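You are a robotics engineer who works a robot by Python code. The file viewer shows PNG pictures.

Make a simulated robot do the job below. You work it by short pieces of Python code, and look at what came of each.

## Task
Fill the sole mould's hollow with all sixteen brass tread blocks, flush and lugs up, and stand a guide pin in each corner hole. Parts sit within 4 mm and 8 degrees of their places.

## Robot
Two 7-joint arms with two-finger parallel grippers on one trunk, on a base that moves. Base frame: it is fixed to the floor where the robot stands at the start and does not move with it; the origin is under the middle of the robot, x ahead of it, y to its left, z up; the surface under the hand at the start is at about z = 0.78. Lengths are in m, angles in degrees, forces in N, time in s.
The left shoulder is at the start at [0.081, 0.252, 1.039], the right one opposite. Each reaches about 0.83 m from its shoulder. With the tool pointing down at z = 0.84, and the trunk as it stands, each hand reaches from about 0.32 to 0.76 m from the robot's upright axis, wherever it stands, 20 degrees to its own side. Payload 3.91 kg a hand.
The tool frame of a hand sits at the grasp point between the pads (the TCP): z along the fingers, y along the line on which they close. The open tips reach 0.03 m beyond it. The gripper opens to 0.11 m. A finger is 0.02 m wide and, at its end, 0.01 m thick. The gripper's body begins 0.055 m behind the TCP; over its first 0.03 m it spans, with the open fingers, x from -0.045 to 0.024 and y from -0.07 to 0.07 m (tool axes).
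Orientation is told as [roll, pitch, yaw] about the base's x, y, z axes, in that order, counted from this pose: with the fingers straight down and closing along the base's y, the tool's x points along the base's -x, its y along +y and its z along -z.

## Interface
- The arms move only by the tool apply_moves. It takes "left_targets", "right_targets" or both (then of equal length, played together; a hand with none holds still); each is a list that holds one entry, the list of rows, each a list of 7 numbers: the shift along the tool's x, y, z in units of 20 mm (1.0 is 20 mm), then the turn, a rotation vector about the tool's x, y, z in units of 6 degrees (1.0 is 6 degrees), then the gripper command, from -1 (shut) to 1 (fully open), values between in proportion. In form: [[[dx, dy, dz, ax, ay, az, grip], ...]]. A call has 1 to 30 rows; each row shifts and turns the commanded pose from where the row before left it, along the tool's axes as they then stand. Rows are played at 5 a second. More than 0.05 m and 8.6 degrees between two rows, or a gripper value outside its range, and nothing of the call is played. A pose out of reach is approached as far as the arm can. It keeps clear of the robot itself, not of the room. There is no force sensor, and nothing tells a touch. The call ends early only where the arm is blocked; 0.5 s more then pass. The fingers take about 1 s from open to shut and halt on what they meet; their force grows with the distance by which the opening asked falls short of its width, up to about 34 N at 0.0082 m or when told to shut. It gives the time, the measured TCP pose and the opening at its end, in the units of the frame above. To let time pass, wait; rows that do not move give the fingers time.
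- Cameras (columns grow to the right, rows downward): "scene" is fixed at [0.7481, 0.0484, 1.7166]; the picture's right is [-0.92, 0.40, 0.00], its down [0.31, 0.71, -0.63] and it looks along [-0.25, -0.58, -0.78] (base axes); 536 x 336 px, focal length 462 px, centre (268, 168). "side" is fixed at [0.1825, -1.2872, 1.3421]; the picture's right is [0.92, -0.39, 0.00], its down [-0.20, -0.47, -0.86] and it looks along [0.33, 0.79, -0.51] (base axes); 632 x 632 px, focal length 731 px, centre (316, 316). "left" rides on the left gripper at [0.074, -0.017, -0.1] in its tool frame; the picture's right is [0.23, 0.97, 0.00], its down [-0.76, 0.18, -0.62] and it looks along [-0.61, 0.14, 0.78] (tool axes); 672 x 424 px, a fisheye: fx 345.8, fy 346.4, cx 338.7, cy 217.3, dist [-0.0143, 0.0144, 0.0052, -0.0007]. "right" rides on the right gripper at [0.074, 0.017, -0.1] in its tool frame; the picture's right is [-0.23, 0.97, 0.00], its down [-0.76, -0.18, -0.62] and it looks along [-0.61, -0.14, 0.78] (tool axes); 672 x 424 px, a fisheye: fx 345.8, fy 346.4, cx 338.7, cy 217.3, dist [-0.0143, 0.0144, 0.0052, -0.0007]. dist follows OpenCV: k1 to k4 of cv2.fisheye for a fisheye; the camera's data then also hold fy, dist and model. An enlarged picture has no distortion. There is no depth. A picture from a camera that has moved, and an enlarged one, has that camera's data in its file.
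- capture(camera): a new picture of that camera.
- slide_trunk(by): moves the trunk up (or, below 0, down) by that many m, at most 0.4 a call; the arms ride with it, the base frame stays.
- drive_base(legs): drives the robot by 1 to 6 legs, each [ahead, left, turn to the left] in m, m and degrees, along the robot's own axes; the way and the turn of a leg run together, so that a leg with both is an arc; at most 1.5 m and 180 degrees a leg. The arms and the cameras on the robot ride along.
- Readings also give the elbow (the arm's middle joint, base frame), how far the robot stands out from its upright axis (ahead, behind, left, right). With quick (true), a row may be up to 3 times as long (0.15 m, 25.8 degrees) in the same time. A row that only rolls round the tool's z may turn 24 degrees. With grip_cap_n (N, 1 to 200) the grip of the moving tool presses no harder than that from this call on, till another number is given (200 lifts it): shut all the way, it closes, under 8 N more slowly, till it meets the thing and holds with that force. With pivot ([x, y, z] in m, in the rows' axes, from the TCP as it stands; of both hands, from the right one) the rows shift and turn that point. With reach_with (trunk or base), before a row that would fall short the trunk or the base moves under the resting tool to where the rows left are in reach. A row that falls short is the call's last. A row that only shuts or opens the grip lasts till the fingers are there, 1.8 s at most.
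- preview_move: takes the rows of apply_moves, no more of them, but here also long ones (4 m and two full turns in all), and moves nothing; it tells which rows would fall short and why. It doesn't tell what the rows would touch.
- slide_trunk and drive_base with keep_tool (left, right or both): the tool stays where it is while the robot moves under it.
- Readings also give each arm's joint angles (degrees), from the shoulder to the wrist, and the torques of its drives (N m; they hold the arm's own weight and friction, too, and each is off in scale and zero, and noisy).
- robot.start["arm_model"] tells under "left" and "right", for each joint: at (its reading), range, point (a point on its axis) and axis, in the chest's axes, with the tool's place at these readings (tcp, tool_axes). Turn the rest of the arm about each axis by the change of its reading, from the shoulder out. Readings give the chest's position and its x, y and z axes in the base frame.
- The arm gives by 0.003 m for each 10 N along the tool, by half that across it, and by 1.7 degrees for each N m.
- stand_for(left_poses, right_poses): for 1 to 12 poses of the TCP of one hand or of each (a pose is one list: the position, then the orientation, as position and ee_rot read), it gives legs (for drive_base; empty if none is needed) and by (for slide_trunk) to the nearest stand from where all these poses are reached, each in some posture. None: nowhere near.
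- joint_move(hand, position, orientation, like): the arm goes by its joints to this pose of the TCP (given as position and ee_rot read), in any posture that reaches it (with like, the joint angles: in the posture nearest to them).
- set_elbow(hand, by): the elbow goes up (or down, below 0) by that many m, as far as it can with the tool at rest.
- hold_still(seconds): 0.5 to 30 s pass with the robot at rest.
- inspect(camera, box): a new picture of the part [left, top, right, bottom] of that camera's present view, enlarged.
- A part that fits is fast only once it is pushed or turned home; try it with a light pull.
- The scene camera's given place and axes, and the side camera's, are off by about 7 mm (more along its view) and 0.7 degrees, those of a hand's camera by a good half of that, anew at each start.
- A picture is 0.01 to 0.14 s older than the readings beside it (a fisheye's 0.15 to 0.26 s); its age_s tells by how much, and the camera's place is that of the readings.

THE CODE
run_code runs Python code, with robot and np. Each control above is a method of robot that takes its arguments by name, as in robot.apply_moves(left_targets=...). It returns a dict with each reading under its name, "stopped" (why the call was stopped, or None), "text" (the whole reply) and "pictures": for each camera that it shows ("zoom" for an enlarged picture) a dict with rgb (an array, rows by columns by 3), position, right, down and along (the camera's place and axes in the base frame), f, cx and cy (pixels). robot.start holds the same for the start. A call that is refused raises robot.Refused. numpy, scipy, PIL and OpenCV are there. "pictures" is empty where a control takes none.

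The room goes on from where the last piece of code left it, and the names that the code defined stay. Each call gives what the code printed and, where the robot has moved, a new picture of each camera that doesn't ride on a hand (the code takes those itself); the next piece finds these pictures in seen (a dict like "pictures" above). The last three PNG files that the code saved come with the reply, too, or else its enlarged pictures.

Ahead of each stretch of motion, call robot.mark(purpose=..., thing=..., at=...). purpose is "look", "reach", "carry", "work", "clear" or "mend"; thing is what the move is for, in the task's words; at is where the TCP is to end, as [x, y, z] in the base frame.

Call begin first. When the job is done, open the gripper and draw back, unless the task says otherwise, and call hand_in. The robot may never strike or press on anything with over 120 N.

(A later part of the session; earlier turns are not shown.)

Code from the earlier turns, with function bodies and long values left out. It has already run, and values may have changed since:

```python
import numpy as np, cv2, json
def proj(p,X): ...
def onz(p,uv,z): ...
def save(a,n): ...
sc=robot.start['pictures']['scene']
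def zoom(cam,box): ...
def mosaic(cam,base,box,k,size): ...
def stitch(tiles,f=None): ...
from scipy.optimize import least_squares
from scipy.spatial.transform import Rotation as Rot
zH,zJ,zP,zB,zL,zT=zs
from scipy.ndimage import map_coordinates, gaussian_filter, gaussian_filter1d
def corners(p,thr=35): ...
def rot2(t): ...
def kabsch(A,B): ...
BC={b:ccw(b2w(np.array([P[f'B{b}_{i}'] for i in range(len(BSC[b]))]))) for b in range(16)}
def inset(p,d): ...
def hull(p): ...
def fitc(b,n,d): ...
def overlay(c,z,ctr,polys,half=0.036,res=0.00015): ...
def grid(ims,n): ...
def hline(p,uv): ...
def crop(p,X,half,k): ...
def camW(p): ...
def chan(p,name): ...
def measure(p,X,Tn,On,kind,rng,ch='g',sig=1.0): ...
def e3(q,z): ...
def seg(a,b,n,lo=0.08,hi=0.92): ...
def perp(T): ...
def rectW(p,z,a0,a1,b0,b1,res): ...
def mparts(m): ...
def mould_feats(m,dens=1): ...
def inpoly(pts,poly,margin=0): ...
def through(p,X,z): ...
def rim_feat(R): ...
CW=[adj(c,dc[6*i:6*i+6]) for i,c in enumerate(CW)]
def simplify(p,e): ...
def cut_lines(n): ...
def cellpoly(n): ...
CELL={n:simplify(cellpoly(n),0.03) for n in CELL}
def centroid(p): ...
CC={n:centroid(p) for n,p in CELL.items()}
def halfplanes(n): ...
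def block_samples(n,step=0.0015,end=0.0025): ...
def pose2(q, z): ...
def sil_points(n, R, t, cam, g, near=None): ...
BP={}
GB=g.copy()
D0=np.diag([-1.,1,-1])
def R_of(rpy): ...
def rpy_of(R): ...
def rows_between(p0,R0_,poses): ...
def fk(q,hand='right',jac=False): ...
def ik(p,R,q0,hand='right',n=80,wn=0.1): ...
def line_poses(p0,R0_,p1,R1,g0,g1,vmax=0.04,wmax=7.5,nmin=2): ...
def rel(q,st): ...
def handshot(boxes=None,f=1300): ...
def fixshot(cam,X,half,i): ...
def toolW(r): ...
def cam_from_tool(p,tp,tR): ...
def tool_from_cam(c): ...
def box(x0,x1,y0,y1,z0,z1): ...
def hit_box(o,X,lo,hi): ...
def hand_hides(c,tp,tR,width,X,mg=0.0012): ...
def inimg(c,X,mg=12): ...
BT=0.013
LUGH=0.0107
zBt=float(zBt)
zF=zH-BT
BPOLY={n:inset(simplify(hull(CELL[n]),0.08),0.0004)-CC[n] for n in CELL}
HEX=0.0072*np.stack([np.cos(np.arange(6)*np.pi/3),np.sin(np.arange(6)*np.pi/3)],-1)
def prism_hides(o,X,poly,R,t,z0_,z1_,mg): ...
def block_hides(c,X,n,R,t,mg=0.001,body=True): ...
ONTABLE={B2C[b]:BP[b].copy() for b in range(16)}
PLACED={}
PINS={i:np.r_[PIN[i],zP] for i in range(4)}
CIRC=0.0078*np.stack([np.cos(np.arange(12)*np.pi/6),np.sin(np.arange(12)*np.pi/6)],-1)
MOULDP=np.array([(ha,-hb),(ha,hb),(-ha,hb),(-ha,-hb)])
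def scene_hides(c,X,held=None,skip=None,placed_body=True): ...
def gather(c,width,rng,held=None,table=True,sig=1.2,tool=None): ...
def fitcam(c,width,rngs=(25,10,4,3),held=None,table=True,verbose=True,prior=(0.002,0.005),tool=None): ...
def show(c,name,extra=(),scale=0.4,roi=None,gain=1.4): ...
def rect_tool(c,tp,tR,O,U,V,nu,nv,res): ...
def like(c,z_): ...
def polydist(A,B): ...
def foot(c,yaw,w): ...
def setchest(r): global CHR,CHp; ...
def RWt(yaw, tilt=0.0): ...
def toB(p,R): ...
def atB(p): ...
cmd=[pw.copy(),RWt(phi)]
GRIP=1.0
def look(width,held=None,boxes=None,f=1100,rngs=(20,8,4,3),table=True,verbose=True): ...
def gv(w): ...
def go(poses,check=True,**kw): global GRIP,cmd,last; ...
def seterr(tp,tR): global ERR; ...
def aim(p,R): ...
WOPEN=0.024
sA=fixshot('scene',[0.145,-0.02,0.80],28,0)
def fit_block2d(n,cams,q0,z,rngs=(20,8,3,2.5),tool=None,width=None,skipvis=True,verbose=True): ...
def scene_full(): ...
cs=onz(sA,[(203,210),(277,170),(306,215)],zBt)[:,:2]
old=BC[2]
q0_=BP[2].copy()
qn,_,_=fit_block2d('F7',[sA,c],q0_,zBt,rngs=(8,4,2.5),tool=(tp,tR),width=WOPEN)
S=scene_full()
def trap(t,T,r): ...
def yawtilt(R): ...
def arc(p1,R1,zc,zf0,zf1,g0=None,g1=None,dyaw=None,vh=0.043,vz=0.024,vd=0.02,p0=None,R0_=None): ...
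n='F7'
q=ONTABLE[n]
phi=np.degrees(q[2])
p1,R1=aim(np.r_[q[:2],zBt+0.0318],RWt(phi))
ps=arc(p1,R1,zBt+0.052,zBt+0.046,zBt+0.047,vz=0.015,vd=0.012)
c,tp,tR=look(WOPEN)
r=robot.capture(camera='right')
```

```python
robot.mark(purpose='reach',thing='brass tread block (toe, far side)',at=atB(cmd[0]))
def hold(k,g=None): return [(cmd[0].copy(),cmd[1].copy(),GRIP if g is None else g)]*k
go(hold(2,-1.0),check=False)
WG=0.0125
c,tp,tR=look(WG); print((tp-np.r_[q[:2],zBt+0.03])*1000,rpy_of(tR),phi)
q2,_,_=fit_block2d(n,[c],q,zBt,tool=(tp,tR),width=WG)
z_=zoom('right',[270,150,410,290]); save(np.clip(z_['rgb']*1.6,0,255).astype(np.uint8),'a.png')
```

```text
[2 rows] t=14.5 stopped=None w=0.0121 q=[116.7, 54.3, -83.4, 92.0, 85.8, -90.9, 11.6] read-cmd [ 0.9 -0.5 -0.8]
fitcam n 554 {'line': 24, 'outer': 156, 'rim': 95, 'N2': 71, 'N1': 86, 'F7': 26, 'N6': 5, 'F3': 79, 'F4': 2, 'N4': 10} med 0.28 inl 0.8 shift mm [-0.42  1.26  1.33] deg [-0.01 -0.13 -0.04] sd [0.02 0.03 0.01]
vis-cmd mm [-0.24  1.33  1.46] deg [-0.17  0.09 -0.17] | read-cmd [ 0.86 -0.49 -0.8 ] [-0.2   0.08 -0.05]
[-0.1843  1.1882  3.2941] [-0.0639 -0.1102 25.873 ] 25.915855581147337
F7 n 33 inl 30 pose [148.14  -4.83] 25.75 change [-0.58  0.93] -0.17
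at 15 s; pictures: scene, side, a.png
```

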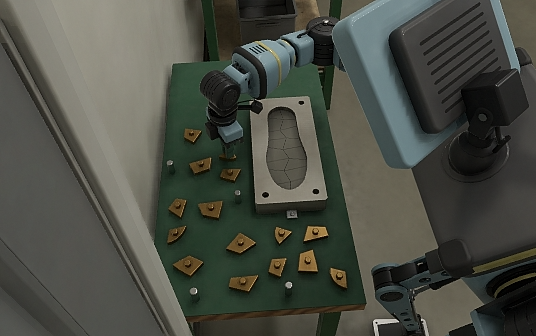

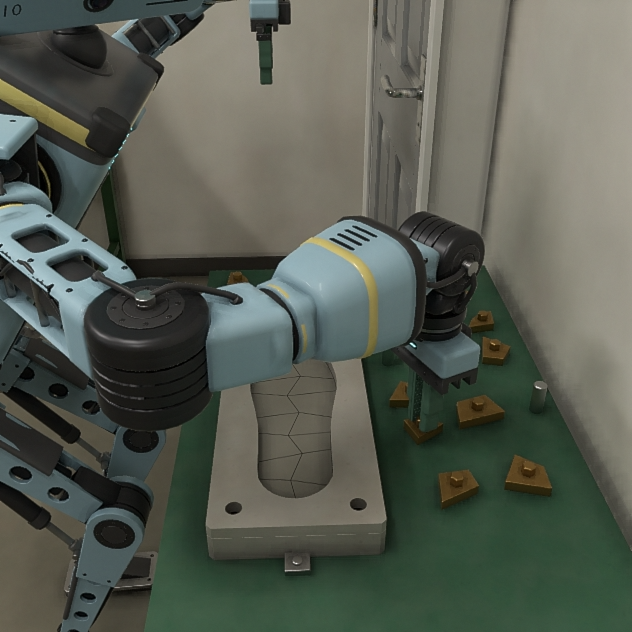

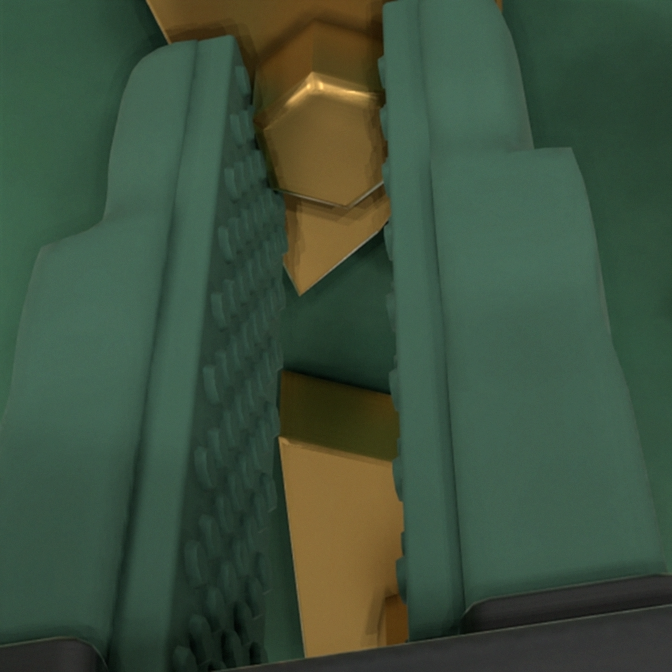

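```python
BS={k:block_samples(k,0.0007,0.0016) for k in CELL}
def measure_rgb(p,X,Tn,On,rng,sig=1.2):
    uv=proj(p,X); t=proj(p,X+Tn*1e-4)-uv; t/=np.linalg.norm(t,axis=1)[:,None]+1e-12
    n=np.stack([t[:,1],-t[:,0]],-1); o=proj(p,X+On*1e-4)-uv; n*=np.where((n*o).sum(1)<0,-1,1)[:,None]
    st=0.25; pad=4*sig+1; ss=np.arange(-rng-pad,rng+pad+1e-6,st)
    if 'f32' not in p['cache']: p['cache']['f32']=p['rgb'].astype(np.float32)
    pr=0
    for k in (-2,0,2):
        g_=(uv[:,None]+n[:,None]*ss[None,:,None]+t[:,None]*k-0.5).astype(np.float32)
        pr=pr+cv2.remap(p['cache']['f32'],g_[...,0],g_[...,1],cv2.INTER_LINEAR)/3
    r=np.linalg.norm(gaussian_filter1d(pr,sig/st,axis=1,order=1),axis=2)*(sig/st)*2.5
    m_=int(pad/st); r=r[:,m_:-m_]; s2=ss[m_:-m_]
    i=r.argmax(1); ok=(i>0)&(i<r.shape[1]-1); i=np.clip(i,1,r.shape[1]-2); I=np.arange(len(i))
    y0,y1,y2=r[I,i-1],r[I,i],r[I,i+1]; d=0.5*(y0-y2)/np.minimum(y0-2*y1+y2,-1e-9); off=s2[i]+np.clip(d,-1,1)*st
    return uv+n*off[:,None],n,np.where(ok,y1,0),off
def fit_held(n,cams,R0_,t0,tool,width,rngs=(8,4,3),prior=(0.001,0.001,0.00015,0.005,0.005,0.02),verbose=True,zmin=None):
    x=np.zeros(6); pr=np.array(prior)
    def pose(x): return Rot.from_rotvec(x[3:]).as_matrix()@R0_,t0+x[:3]
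    for rng in rngs:
        ob=[]; R,t=pose(x)
        for c_ in cams:
            X,T,O,near,ang=sil_points(n,R,t,c_,GB)
            ok=inimg(c_,X,6)&(np.abs(ang)>0.04)&~scene_hides(c_,X,skip=n)&~block_hides(c_,X,n,R,t,mg=0.0006,body=False)&~hand_hides(c_,tool[0],tool[1],width,X,mg=0.0003)
            if zmin is not None: ok&=X[:,2]>zmin
            if ok.sum()==0: continue
            k=c_['f']/np.linalg.norm(c_['position']-t)/7500
            qq,nn,st,off=measure_rgb(c_,X[ok],T[ok],O[ok],max(2,rng*k)); gd=st>10
            ob.append((c_,np.where(ok)[0][gd],near,qq[gd],nn[gd]))
        sc_=max(0.5,rng/6)
        def f(x): return np.concatenate([((proj(c_,sil_points(n,*pose(x),c_,GB,near)[0][idx])-qq)*nn).sum(1)/sc_ for c_,idx,near,qq,nn in ob]+[2*x/pr])
        s_=least_squares(f,x,x_scale=pr,loss='cauchy'); x=s_.x
    rr=s_.fun[:-6]*sc_; R,t=pose(x)
    pts=[sil_points(n,R,t,c_,GB,near)[0][idx] for c_,idx,near,qq,nn in ob]
    sd_=np.sqrt(np.diag(np.linalg.inv(s_.jac.T@s_.jac)))
    if verbose: print('held',n,'n',[len(p_) for p_ in pts],'inl',int(np.sum(np.abs(rr)<1)),'med',np.median(np.abs(rr)).round(2),'change mm',(x[:3]*1000).round(2),'deg',np.degrees(x[3:]).round(2),'sd',(sd_[:2]*1000).round(2),np.degrees(sd_[5]).round(2))
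    return R,t,pts
def obstacles(skip=None):
    ob=[('mould',MOULDP,zH)]
    for k,q in ONTABLE.items():
        if k!=skip: ob+=[(k,BPOLY[k]@rot2(q[2]).T+q[:2],zBt),(k+'lug',HEX@rot2(q[2]).T+q[:2],zBt+LUGH)]
    for k,q in PLACED.items():
        if k!=skip: ob.append((k+'lug',HEX+q[:2],zH+LUGH))
    for i,q in PINS.items():
        if ('P',i)!=skip: ob.append((f'P{i}',CIRC+q[:2],q[2]))
    return ob
def clearance(ps,width,held=None,skip=None):
    """smallest distance of fingers / held thing to anything on the table along the rows"""
    seq=[(cmd[0],cmd[1])]+[(p,R) for p,R,_ in ps]; OB=obstacles(skip); best={}
    for (pa,Ra),(pb_,Rb_) in zip(seq[:-1],seq[1:]):
        for s_ in (0.25,0.5,0.75,1):
            p=pa+(pb_-pa)*s_; R=Ra@Rot.from_rotvec(Rot.from_matrix(Ra.T@Rb_).as_rotvec()*s_).as_matrix()
            bodies=[box(-.0105,.0105,sg*width/2,sg*(width/2+.01),0.029,0.03)@R.T+p for sg in (1,-1)]
            if held is not None: bodies.append(held@R.T+p)
            for B in bodies:
                zb=B[:,2].min(); H_=hull(B[:,:2]); cH=H_.mean(0)
                for nm,poly,zt in OB:
                    if zb-zt>0.02 or (nm!='mould' and np.linalg.norm(poly.mean(0)-cH)>0.1): continue
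                    d=np.hypot(max(polydist(H_,poly),0),max(zb-zt,0))
                    if d<best.get(nm,1): best[nm]=d
    return [(k,round(float(d)*1000,1)) for k,d in sorted(best.items(),key=lambda x:x[1])[:3]]
Rb_,tb_,pts=fit_held(n,[c],*pose2(q2,zBt),(tp,tR),WG,prior=(0.001,0.001,0.00005,0.001,0.001,0.02))
INH=(tR.T@Rb_,tR.T@(tb_-tp)); print(INH[1]*1000,rpy_of(INH[0].T))
del ONTABLE[n]
def tool_for_block(n,ztop,dxy=(0,0),dth=0.0):
    R=Rot.from_euler('z',dth).as_matrix()@INH[0].T; return np.r_[CC[n]+dxy,ztop]-R@INH[1],R
def held_pts(n): return e3(BPOLY[n],-BT)@INH[0].T+INH[1]
ERR=[np.array([-0.0002,0.0008,0.0007]),Rot.from_rotvec(np.radians([-0.12,0.14,-0.17])).as_matrix()]
p1,R1=aim(*tool_for_block(n,zH+BT+0.003))
ps=arc(p1,R1,0.893,0.858,0.884)
print(len(ps),clearance(ps,WG,held_pts(n)))
robot.mark(purpose='carry',thing='brass tread block (toe, far side)',at=atB(tool_for_block(n,zH)[0]))
go(ps+[ps[-1]]*2)
def hover_measure(n,extra=(),zmin=None,pic='a.png'):
    global INH
    tpp,tRp=cmd[0]+ERR[0],ERR[1]@cmd[1]
    c,tp,tR=look(WG,held=(n,tRp@INH[0],tpp+tRp@INH[1]))
    R,t,pts=fit_held(n,[c]+list(extra),tR@INH[0],tp+tR@INH[1],(tp,tR),WG,zmin=zmin)
    e=Rot.from_matrix(R).as_euler('xyz',degrees=True); bot=t+R@[0,0,-BT]
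    print('block bottom - cell mm',((bot[:2]-CC[n])*1000).round(2),'above top',round((bot[2]-zH)*1000,2),'rpy',e.round(2))
    if pic:
        ol=np.concatenate([seg(e3(CELL[n][i],zH),e3(CELL[n][(i+1)%len(CELL[n])],zH),8,0,1)[0] for i in range(len(CELL[n]))])
        u_=proj(c,t).astype(int); show(c,pic,[(pts[0],(0,255,255)),(ol,(255,0,0))],scale=0.8,roi=(u_[0]-500,u_[1]-450,u_[0]+500,u_[1]+300))
    return c,tp,tR,R,t
c,tp,tR,Rb_,tb_=hover_measure(n)
```

```text
held F7 n [86] inl 76 med 0.16 change mm [-0.04  0.16  0.01] deg [-0.    0.01 -0.03] sd [0.02 0.02] 0.06
[ 0.5038  0.1324 33.2873] [-0.0625 -0.1177  0.1527]
10 [('mould', 2.2), ('N6', 20.1), ('F3', 29.9)]
[12 rows] t=17.0 stopped=None w=0.0121 q=[122.1, 52.2, -82.3, 125.8, 92.6, -95.6, 73.7] read-cmd [-0.8  0.9 -0. ]
fitcam n 2484 {'line': 784, 'hole': 117, 'outer': 264, 'rim': 432, 'N4': 141, 'F0': 160, 'F5': 132, 'N5': 116, 'F2': 118, 'F1': 220} med 0.18 inl 0.94 shift mm [-0.72 -0.31  0.57] deg [ 0.12 -0.11 -0.11] sd [0.01 0.01 0.01]
vis-cmd mm [-0.76  0.55  1.38] deg [-0.    0.03 -0.28] | read-cmd [-0.82  0.86 -0.02] [ 0.04 -0.04 -0.14]
held F7 n [85] inl 75 med 0.09 change mm [-0.14  0.    0.42] deg [0.04 1.2  0.03] sd [0.09 0.03] 0.1
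block bottom - cell mm [-0.88 -0.14] above top 4.1 rpy [ 0.15  1.09 -0.08]
at 17 s; pictures: scene, side, a.png
```

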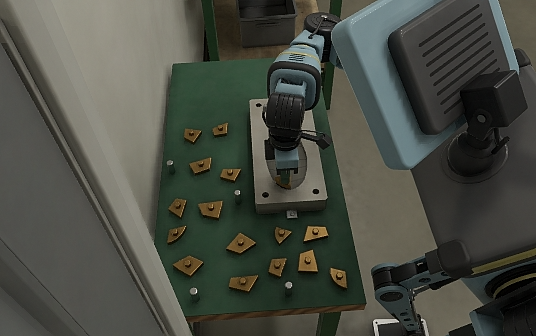

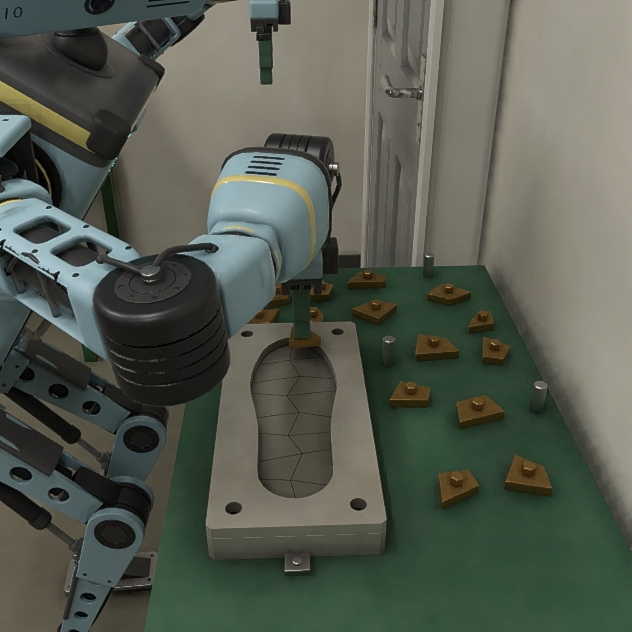

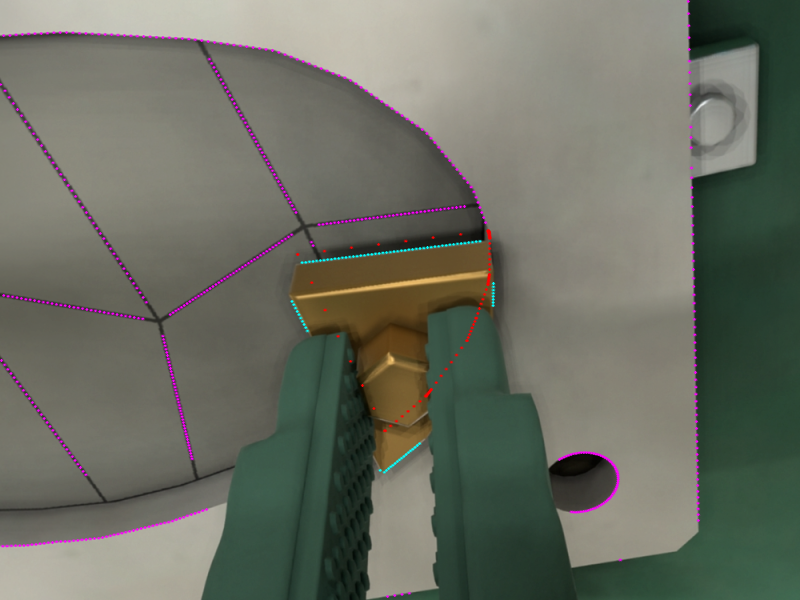

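```python
sB=fixshot('side',tb_,53,1); sA=fixshot('scene',tb_,28,0)
def refit_fixed(c_,tool,held):
    return fitcam(c_,WG,(3,2),held=held,table=False,prior=(0.0002,0.0005),tool=tool)
sB2=refit_fixed(sB,(tp,tR),(n,Rb_,tb_))
Rb2,tb2,pts=fit_held(n,[c,sB,sA],tR@INH[0],tp+tR@INH[1],(tp,tR),WG,prior=(0.001,0.001,0.001,0.02,0.02,0.02))
print(((tb2+Rb2@[0,0,-BT])[:2]-CC[n])*1000)
ims=[]
for c_,p_,k in ((sB,pts[1],3),(sA,pts[2],4)):
    u_=proj(c_,tb2).astype(int); h=330//k; ims.append(show(c_,None,[(p_,(0,255,255))],scale=k,roi=(u_[0]-h,u_[1]-h,u_[0]+h,u_[1]+h)))
z_=like(c,zoom('right',[290,120,380,210])); ims.append(show(z_,None,[(pts[0],(0,255,255))],scale=1))
save(np.concatenate([i[:650,:650] for i in ims],1),'a.png')
```

```text
fitcam n 623 {'line': 254, 'hole': 123, 'outer': 62, 'rim': 184} med 0.05 inl 1.0 shift mm [-0.07 -0.12  0.02] deg [ 0. -0. -0.] sd [0.15 0.08 0.13]
held F7 n [85, 135, 54] inl 246 med 0.14 change mm [ 0.06  0.05 -0.23] deg [0.09 0.29 0.07] sd [0.02 0.02] 0.07
[-0.481  -0.0859]
at 17 s; pictures: a.png
```

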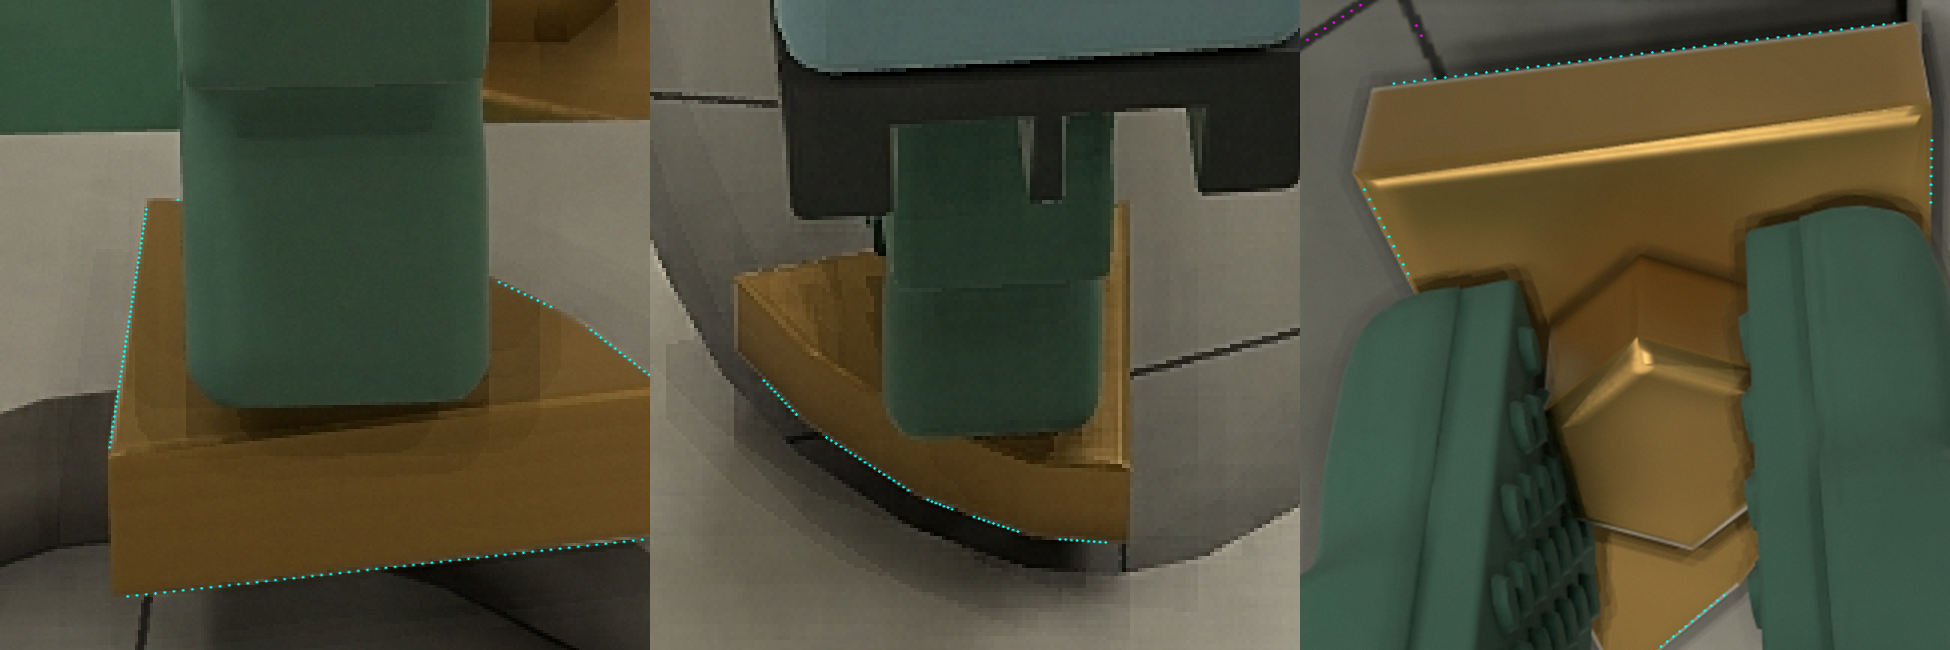

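```python
def hover_measure(n,zmin=None,pic='a.png',prior=(0.0005,0.0005,0.0004,0.008,0.008,0.01),table=True):
    tpp,tRp=cmd[0]+ERR[0],ERR[1]@cmd[1]
    c,tp,tR=look(WG,held=(n,tRp@INH[0],tpp+tRp@INH[1]),table=table)
    t0=tp+tR@INH[1]; sB=fixshot('side',t0,53,1); sA=fixshot('scene',t0,28,0)
    R,t,pts=fit_held(n,[c,sB,sA],tR@INH[0],t0,(tp,tR),WG,zmin=zmin,prior=prior)
    e=Rot.from_matrix(R).as_euler('xyz',degrees=True); bot=t+R@[0,0,-BT]
    print('>> block bottom - cell mm',((bot[:2]-CC[n])*1000).round(2),'above top',round((bot[2]-zH)*1000,2),'rpy',e.round(2))
    if pic:
        allp=[sil_points(n,R,t,c_,GB)[0] for c_ in (c,sB,sA)]; ims=[]
        for c_,p_,k in ((c,allp[0],0.8),(sB,allp[1],1.3),(sA,allp[2],2.0)):
            u_=proj(c_,t).astype(int); h=int(225/k); c_=dict(c_); c_.pop('obs',None)
            x0,y0=max(u_[0]-h,0),max(u_[1]-h,0); im=show(c_,None,[(p_[::2],(0,255,255))],scale=k,roi=(x0,y0,x0+2*h,y0+2*h))
            o=np.zeros((450,450,3),np.uint8); o[:im.shape[0],:im.shape[1]]=im[:450,:450]; ims.append(o)
        save(np.concatenate(ims,1),pic)
    return c,tp,tR,R,t
def corrected(n,R,t,zbot,level=True,dxy=(0,0),dth=0):
    """commanded pose that would put the held block's bottom over its cell at height zbot"""
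    dR=Rot.from_euler('z',dth).as_matrix()@R.T
    if not level: dR=Rot.from_euler('z',dth-np.arctan2(R[1,0],R[0,0])).as_matrix()
    bot=t+R@[0,0,-BT]; goal=np.r_[CC[n]+dxy,zbot]
    return goal+dR@(cmd[0]-bot),dR@cmd[1]
seterr(tp,tR); INH=(tR.T@Rb2,tR.T@(tb2-tp))
p1,R1=corrected(n,Rb2,tb2,zH+0.0012); print((p1-cmd[0])*1000)
go([(p1,R1,-1.0)]*3,check=False)
c,tp,tR,Rb_,tb_=hover_measure(n)
```

```text
[ 0.341   0.2491 -2.2415]
[3 rows] t=17.7 stopped=None w=0.0121 q=[121.9, 52.1, -82.4, 125.7, 92.2, -95.4, 73.5] read-cmd [-0.2 -0.6  0.7]
fitcam n 2431 {'line': 768, 'hole': 113, 'outer': 261, 'rim': 426, 'N4': 137, 'F0': 160, 'F5': 129, 'N5': 114, 'F2': 112, 'F1': 211} med 0.18 inl 0.95 shift mm [ 0.76 -0.4   0.55] deg [0.22 0.12 0.05] sd [0.02 0.01 0.01]
vis-cmd mm [-0.2   0.6   1.69] deg [ 0.21  0.16 -0.23] | read-cmd [-0.17 -0.62  0.72] [ 0.15  0.14 -0.08]
held F7 n [86, 135, 53] inl 245 med 0.19 change mm [-0.04 -0.2   0.04] deg [0.02 0.05 0.08] sd [0.02 0.02] 0.07
>> block bottom - cell mm [0.41 0.02] above top 1.56 rpy [0.24 0.18 0.13]
at 18 s; pictures: scene, side, a.png
```

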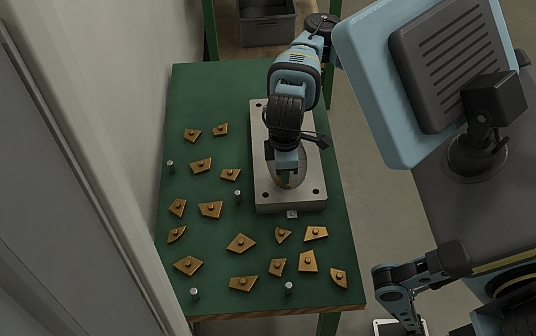

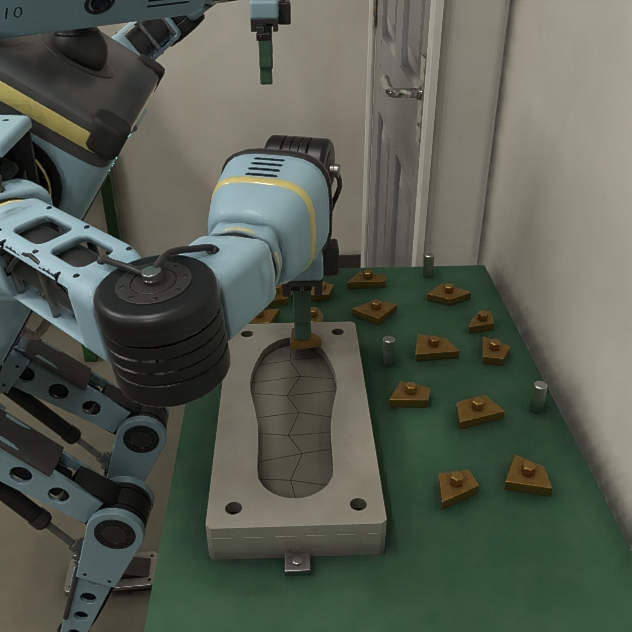

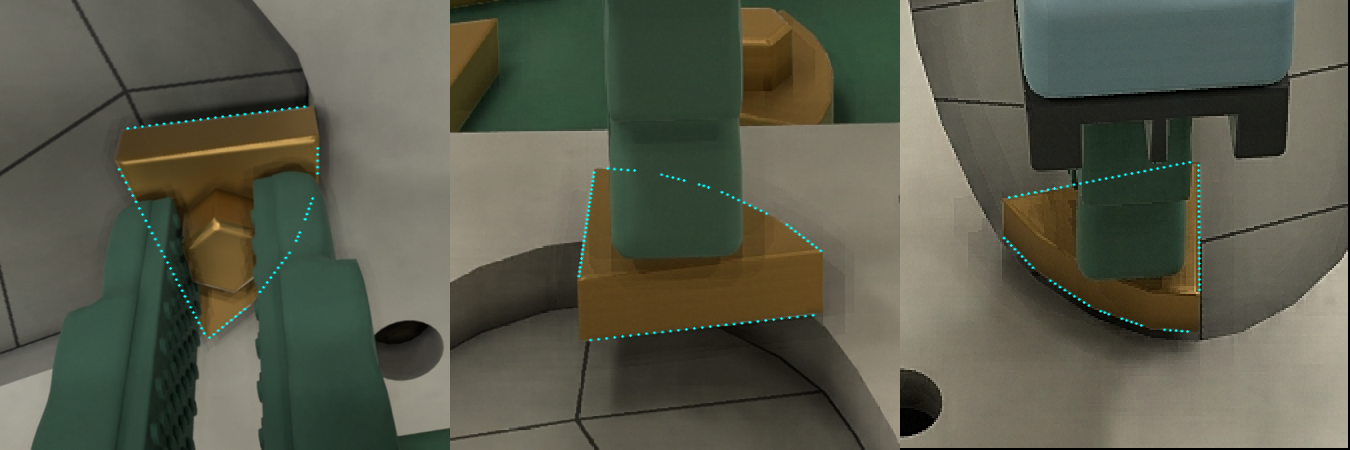

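```python
seterr(tp,tR)
last=robot.hold_still(seconds=0.6); print(last['time'],last['right_joint angles'])
c,tp,tR,Rb_,tb_=hover_measure(n,pic=None)
```

```text
18.3 [121.9, 52.1, -82.4, 125.6, 92.2, -95.4, 73.5]
fitcam n 2442 {'line': 767, 'hole': 113, 'outer': 261, 'rim': 428, 'N4': 137, 'F0': 160, 'F5': 129, 'N5': 115, 'F2': 118, 'F1': 214} med 0.19 inl 0.94 shift mm [ 0.18 -0.04 -0.21] deg [-0.    0.01 -0.03] sd [0.02 0.01 0.01]
vis-cmd mm [-0.05  0.52  1.47] deg [ 0.21  0.17 -0.26] | read-cmd [-0.04 -0.68  0.62] [ 0.15  0.14 -0.08]
held F7 n [85, 135, 53] inl 247 med 0.12 change mm [-0.04 -0.11  0.08] deg [-0.07  0.05 -0.01] sd [0.01 0.03] 0.06
>> block bottom - cell mm [0.55 0.01] above top 1.38 rpy [0.14 0.19 0.01]
at 18 s; pictures: scene, side, 199_zoom.png, 200_zoom.png, 201_zoom.png
```

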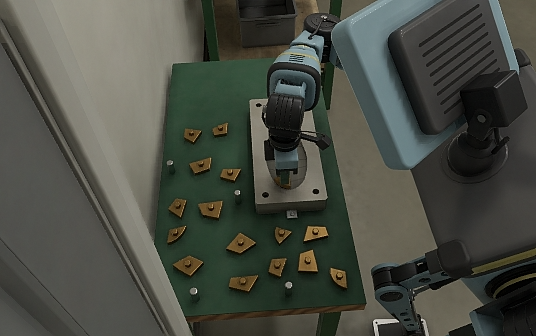

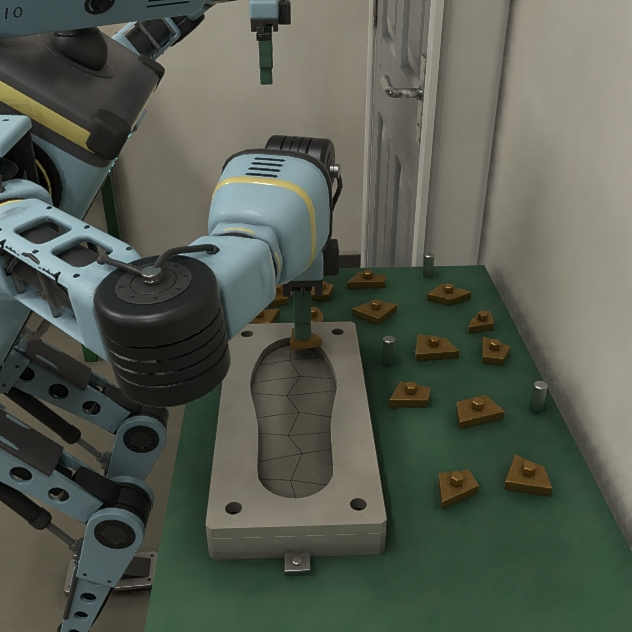

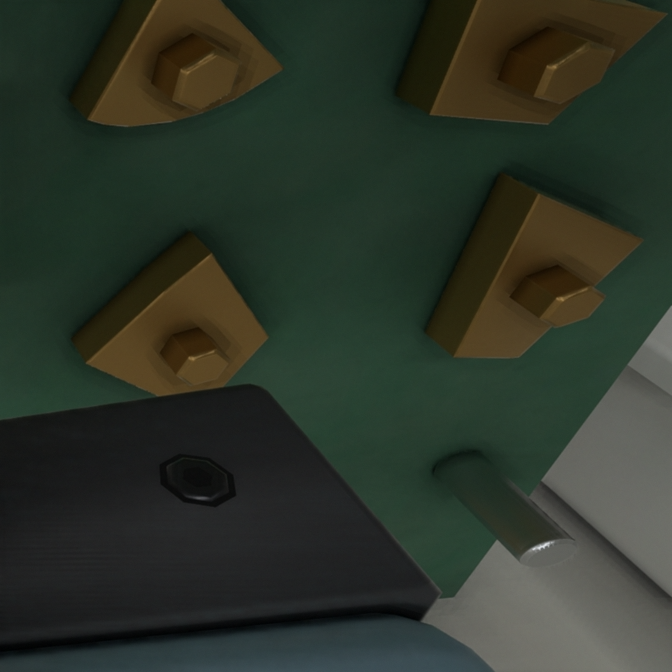

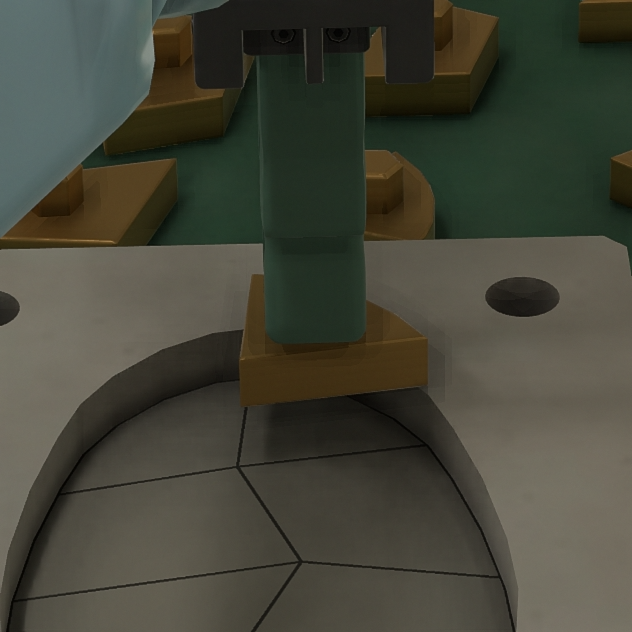

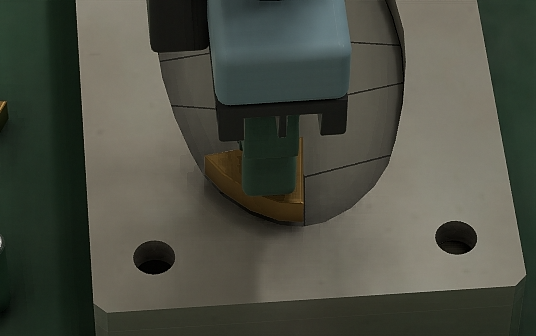

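```python
seterr(tp,tR)
pa,Ra=corrected(n,Rb_,tb_,zH+0.0008,dxy=(-0.0002,-0.0002))
pb_,Rb2=corrected(n,Rb_,tb_,zF+0.0001)
ps=[(pa,Ra,-1.0)]+[(pa+(pb_-pa)*s_,Rb2,-1.0) for s_ in (0.15,0.45,0.8,1,1,1)]
go(ps,check=False)
c,tp,tR,Rb_,tb_=hover_measure(n)
```

```text
[7 rows] t=19.8 stopped=None w=0.0121 q=[120.3, 52.0, -83.5, 126.2, 89.6, -94.5, 73.9] read-cmd [-0.7  0.2 -0.2]
fitcam n 2061 {'line': 674, 'hole': 99, 'outer': 154, 'rim': 397, 'N4': 106, 'F0': 160, 'F5': 122, 'N5': 72, 'F2': 107, 'F1': 170} med 0.2 inl 0.91 shift mm [-0.3   1.   -0.62] deg [-0.37 -0.27  0.01] sd [0.02 0.01 0.01]
vis-cmd mm [0.12 0.88 1.33] deg [-0.16 -0.1  -0.25] | read-cmd [-0.67  0.22 -0.2 ] [-0.1  -0.08  0.02]
held F7 n [76, 112, 24] inl 161 med 0.29 change mm [-0.45  0.76 -1.26] deg [ 0.29 -3.32  0.06] sd [0.02 0.05] 0.08
>> block bottom - cell mm [0.75 1.  ] above top -14.36 rpy [-0.02 -3.64  0.07]
at 20 s; pictures: scene, side, a.png
```

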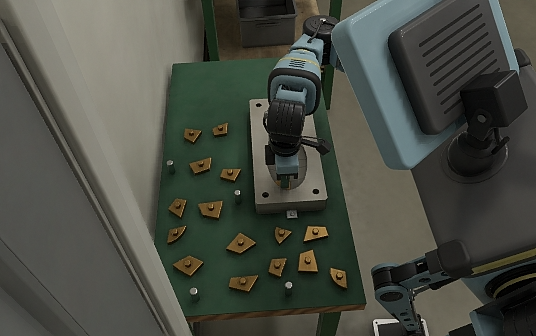

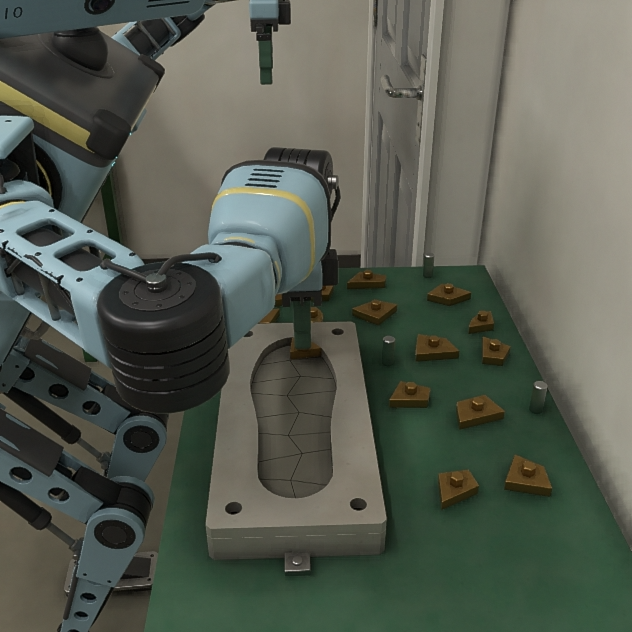

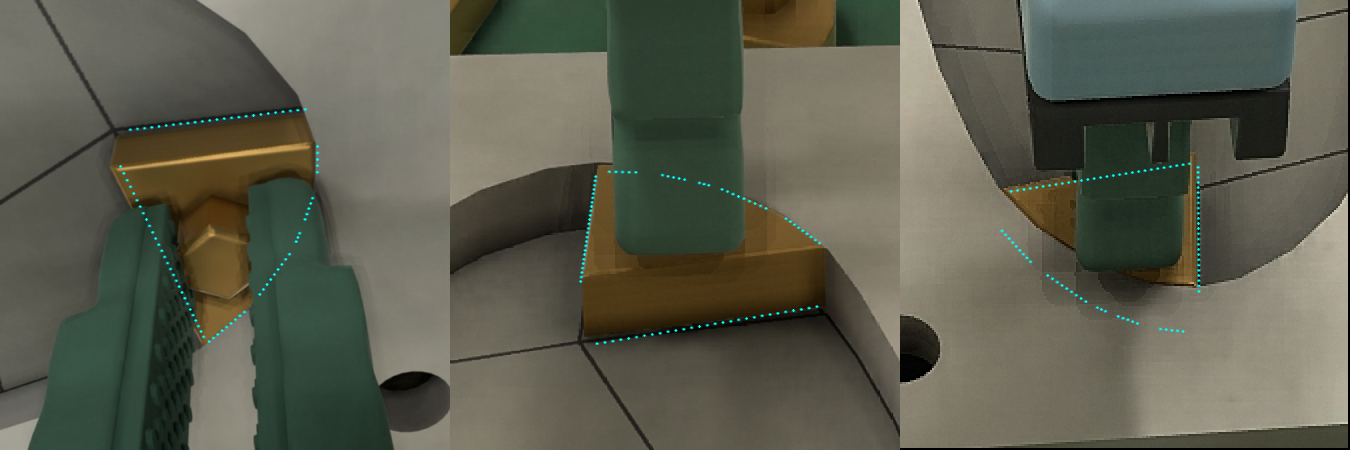

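```python
def by_tool(n,tp,tR):
    R=tR@INH[0]; t=tp+tR@INH[1]; bot=t+R@[0,0,-BT]; e=Rot.from_matrix(R).as_euler('xyz',degrees=True)
    print('>> by hand pose: bottom - cell mm',((bot[:2]-CC[n])*1000).round(2),'above floor',round((bot[2]-zF)*1000,2),'rpy',e.round(2))
    return R,t,np.r_[bot[:2],np.radians(e[2])]
_,_,qp=by_tool(n,tp,tR)
ERR0=[np.array([0.0,0.0006,0.0012]),Rot.from_rotvec(np.radians([-0.05,0.08,-0.22])).as_matrix()]
PSI={'F7':0,'N7':0,'F6':0,'N6':0,'F5':-120,'N5':-120,'F4':-120,'N4':0,'F3':0,'N3':-60,'F2':0,'N2':0,'F1':-120,'N1':-120,'N0':-120,'F0':0}
TILT={'N7':8,'N3':8,'F6':5,'N2':5}
def wrap(a): return (a+180)%360-180
def pick_pose(n):
    q=ONTABLE[n]; tl=TILT.get(n,0); R=RWt(wrap(np.degrees(q[2])+PSI[n]),tl)
    return np.r_[q[:2],zBt+0.002+0.01*np.sin(np.radians(tl))+0.004]-R[:,2]*0.034,R
WREL=0.0185
def plan_reach(n2,dyaw=None,zc=0.884):
    global ERR
    ERR=[ERR0[0].copy(),ERR0[1].copy()]
    p1,R1=aim(*pick_pose(n2))
    ps=arc(p1,R1,zc,0.872,0.858,g0=gv(WREL),g1=gv(WOPEN),dyaw=dyaw,vz=0.016,vd=0.018)
    return ps
def release(n,qp,what):
    robot.mark(purpose='clear',thing=what,at=atB(cmd[0]+[0,0,0.025]))
    go(hold(1,gv(WREL)),check=False); PLACED[n]=qp
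def reach(n2,ps,what):
    robot.mark(purpose='reach',thing=what,at=atB(ps[-1][0]))
    go(ps+[ps[-1]]*2)
def check_pick(n2,pic='a.png'):
    c,tp,tR=look(WOPEN); pp,RR_=pick_pose(n2)
    q,inl,tot=fit_block2d(n2,[c],ONTABLE[n2],zBt,rngs=(10,4,2.5),tool=(tp,tR),width=WOPEN)
    print('>> hand - pick pose (tool axes) mm',(RR_.T@(tp-pp)*1000).round(2),'deg',Rot.from_matrix(tR@RR_.T).as_rotvec(degrees=True).round(2))
    if pic: show(c,pic,scale=0.5,roi=(800,800,2100,1600))
    return c,tp,tR,inl
def NAME(n): return f"brass tread block for row {int(n[1])+1} from the heel, {'near' if n[0]=='N' else 'far'} side"
PLACED['F7']=qp
ps=plan_reach('N7'); print(len(ps),clearance(ps,WOPEN),robot.preview_move(right_targets=[rows_between(cmd[0],cmd[1],ps)])['text'])
release(n,qp,NAME(n))
n='N7'; reach(n,ps,NAME(n))
c,tp,tR,inl=check_pick(n)
```

```text
>> by hand pose: bottom - cell mm [0.45 0.17] above floor -0.12 rpy [-0.31 -0.32  0.03]
12 [('mould', 3.5), ('F7lug', 4.9), ('N7lug', 5.2)] every row is in reach
[1 rows] t=20.4 stopped=None w=0.0182 q=[120.3, 52.0, -83.5, 126.2, 89.6, -94.5, 73.9] read-cmd [-0.7  0.2 -0.2]
[14 rows] t=23.3 stopped=None w=0.024 q=[121.0, 13.5, -86.7, 57.0, 80.7, -85.0, 44.0] read-cmd [0.8 0.9 0.9]
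fitcam n 527 {'N6': 58, 'N3': 139, 'F4': 93, 'N7': 57, 'F6': 180} med 0.28 inl 0.85 shift mm [-0.1  -0.24  0.35] deg [-0.07  0.04  0.08] sd [0.06 0.07 0.03]
vis-cmd mm [-0.14  0.37  1.51] deg [-0.12  0.12 -0.14] | read-cmd [0.77 0.94 0.87] [-0.05 -0.02  0.02]
N7 n 53 inl 50 pose [272.7  225.38] -0.25 change [ 0.01 -0.03] 0.21
>> hand - pick pose (tool axes) mm [ 0.09 -0.23 -0.32] deg [-0.07  0.04  0.08]
at 23 s; pictures: scene, side, a.png
```

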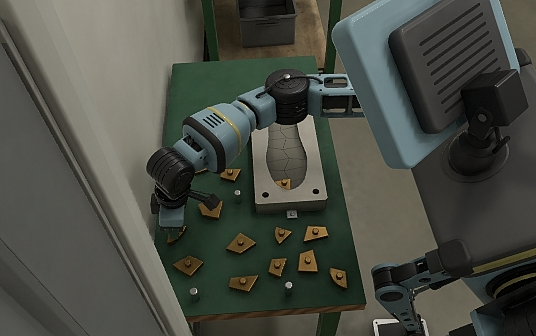

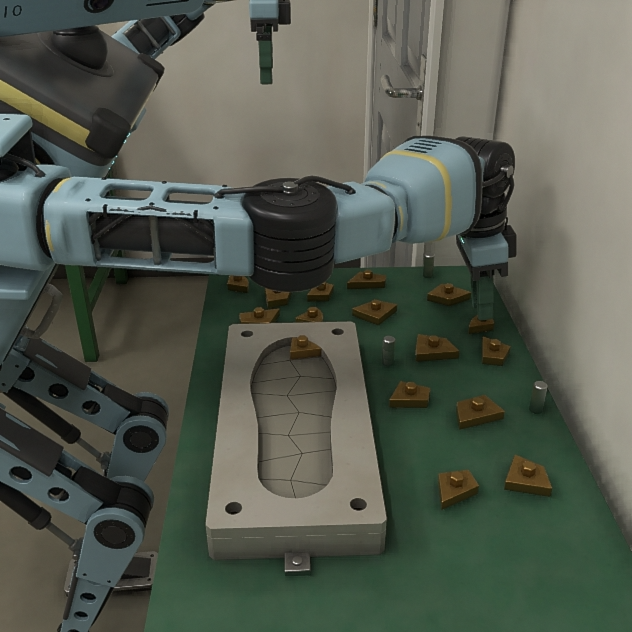

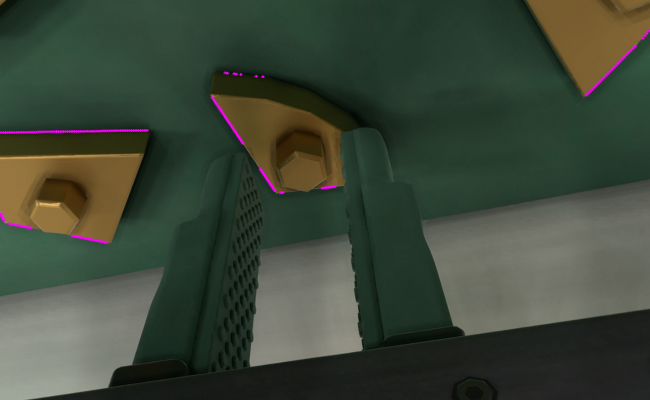

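```python
def grip(n,what):
    global INH
    robot.mark(purpose='reach',thing=what,at=atB(cmd[0]))
    go(hold(1,-1.0)+hold(1,-1.0),check=False)
    q=ONTABLE.pop(n); 
    c,tp,tR=look(WG,held=(n,*pose2(q,zBt)))
    t0=np.r_[q[:2],zBt]; t0=t0+tR[:,1]*((tp+tR[:,2]*0.026-t0)@tR[:,1]); t0[2]=zBt
    cams=[c,fixshot('scene',t0,28,0)]
    R,t,pts=fit_held(n,cams,pose2(q,zBt)[0],t0,(tp,tR),WG,prior=(0.001,0.001,0.00005,0.001,0.001,0.02))
    INH=(tR.T@R,tR.T@(t-tp)); print('>> in hand mm',(INH[1]*1000).round(2),'width',last['right_width'])
    assert 0.0105<last['right_width']<0.0135
    return c,tp,tR,R,t
def topview(ctr,half=0.04,res=0.00012,cams=None,z=None):
    ims=[]
    for c_ in cams or (fixshot('side',np.r_[ctr,zH],53,1),fixshot('scene',np.r_[ctr,zH],28,0)):
        im=np.clip(rectW(c_,z or zH,ctr[0]-half,ctr[0]+half,ctr[1]-half,ctr[1]+half,res)*1.5,0,255).astype(np.uint8).copy()
        for k,p in CELL.items():
            qq=np.stack([(p[:,0]-ctr[0]+half)/res-.5,(ctr[1]+half-p[:,1])/res-.5],-1)
            cv2.polylines(im,[np.round(qq*16).astype(np.int32)],True,(0,255,255),1,cv2.LINE_AA,4)
        ims.append(im)
    return np.concatenate(ims,1)
im=topview(CC['F7'],0.03,0.0001)
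c,tp,tR,Rb_,tb_=grip(n,NAME(n))
save(im,'a.png')
```

```text
[2 rows] t=24.3 stopped=None w=0.0002 q=[120.9, 13.6, -86.7, 57.1, 80.7, -85.0, 44.0] read-cmd [0.6 0.5 0.8]
fitcam n 519 {'N6': 53, 'N3': 138, 'F4': 143, 'F6': 185} med 0.29 inl 0.89 shift mm [-0.46 -0.66  0.18] deg [ 0.02 -0.06  0.08] sd [0.06 0.06 0.02]
vis-cmd mm [-0.34  0.09  1.46] deg [-0.03  0.02 -0.14] | read-cmd [0.63 0.46 0.77] [-0.05 -0.02  0.02]
held N7 n [56, 37] inl 91 med 0.23 change mm [-0.07  0.33 -0.  ] deg [0.01 0.   0.2 ] sd [0.04 0.02] 0.05
>> in hand mm [ 0.84  0.32 41.62] width 0.0002
Traceback (most recent call last):
  File "code38", line 24, in <module>
    c,tp,tR,Rb_,tb_=grip(n,NAME(n))
                    ~~~~^^^^^^^^^^^
  File "code38", line 12, in grip
    assert 0.0105<last['right_width']<0.0135
           ^^^^^^^^^^^^^^^^^^^^^^^^^^^^^^^^^
AssertionError
at 24 s; pictures: scene, side, 237_zoom.png, 238_zoom.png, 239_zoom.png
```

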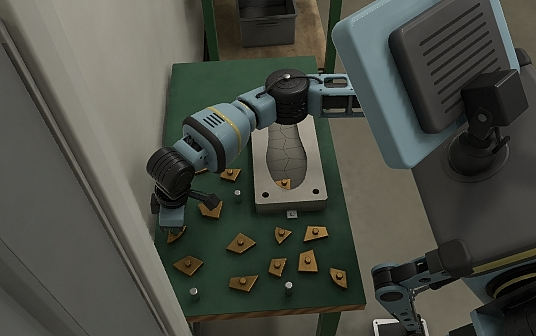

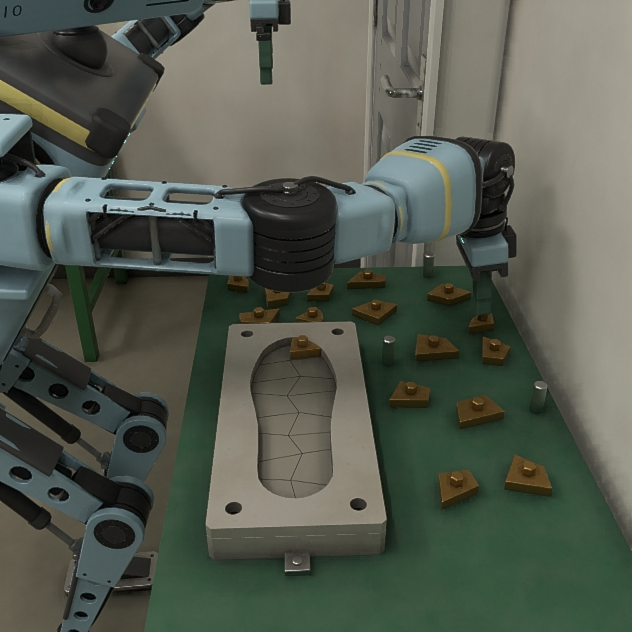

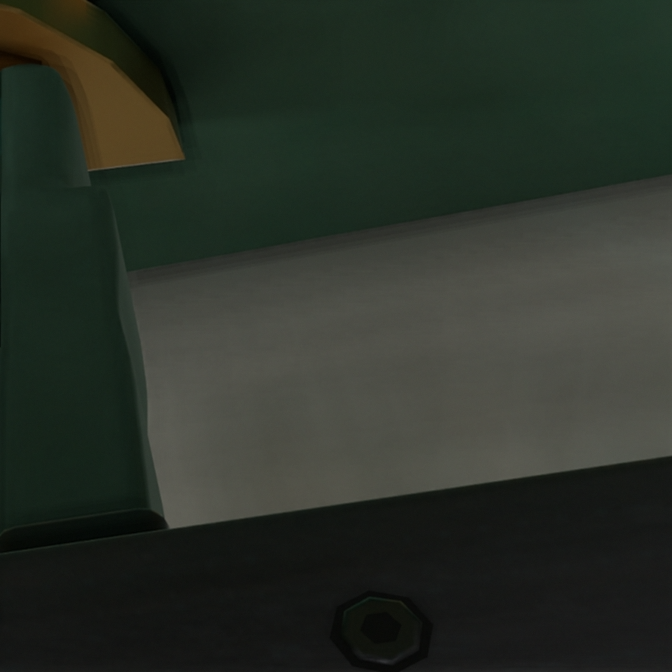

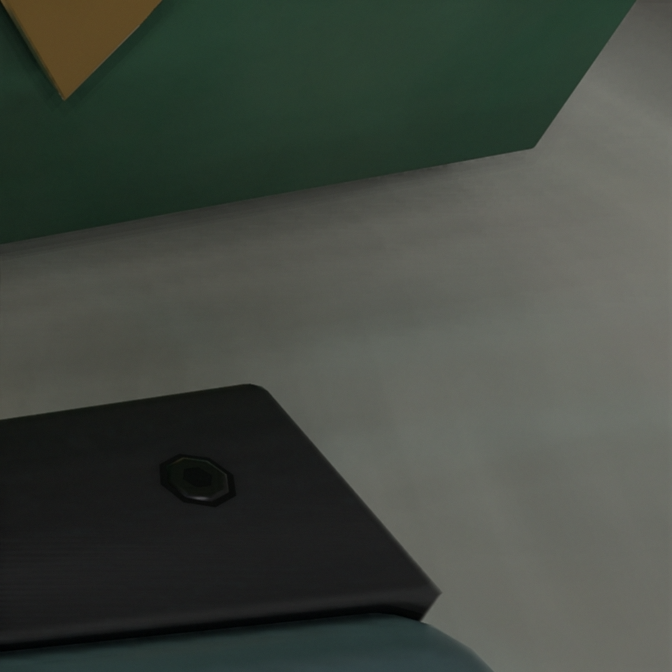

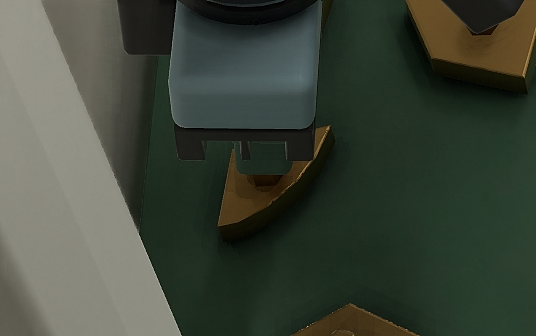

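```python
ONTABLE[n]=BP[7].copy(); ONTABLE[n][2]=np.radians(-0.3)
def pick_pose(n):
    q=ONTABLE[n]; tl=TILT.get(n,0); R=RWt(wrap(np.degrees(q[2])+PSI[n]),tl)
    return np.r_[q[:2],zBt+0.002+0.01*np.sin(np.radians(tl))+0.004]-R[:,2]*0.026,R
seterr(tp,tR); p1,R1=aim(*pick_pose(n)); print((p1-cmd[0])*1000,(pick_pose(n)[0]+pick_pose(n)[1][:,2]*0.03)[2]-zBt)
robot.mark(purpose='mend',thing=NAME(n),at=atB(p1))
go(hold(1,gv(WOPEN))+[(cmd[0]+(p1-cmd[0])*s_,R1,gv(WOPEN)) for s_ in (0.5,1,1)],check=False)
c,tp,tR,Rb_,tb_=grip(n,NAME(n))
save(im,'a.png')
```

```text
[ 1.2535  0.2095 -8.2288] 0.0034306587346344397
[4 rows] t=25.8 stopped=None w=0.0242 q=[120.1, 13.3, -86.8, 56.6, 80.2, -84.2, 43.9] read-cmd [ 0.1  0.8 -0.5]
[2 rows] t=26.6 stopped=None w=0.0124 q=[120.1, 13.3, -86.8, 56.6, 80.2, -84.3, 43.9] read-cmd [ 0.2  0.8 -0.2]
fitcam n 498 {'N6': 37, 'N3': 136, 'F4': 141, 'F6': 184} med 0.29 inl 0.89 shift mm [-0.77 -0.3  -0.44] deg [ 0.07 -0.07 -0.06] sd [0.05 0.06 0.02]
vis-cmd mm [-0.82  0.08  1.15] deg [-0.05  0.05 -0.21] | read-cmd [ 0.24  0.79 -0.2 ] [-0.12  0.02 -0.06]
held N7 n [54, 27] inl 78 med 0.14 change mm [-0.09  0.06  0.  ] deg [0.   0.   0.07] sd [0.03 0.02] 0.05
>> in hand mm [ 0.43  0.06 33.05] width 0.0124
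at 27 s; pictures: scene, side, a.png
```

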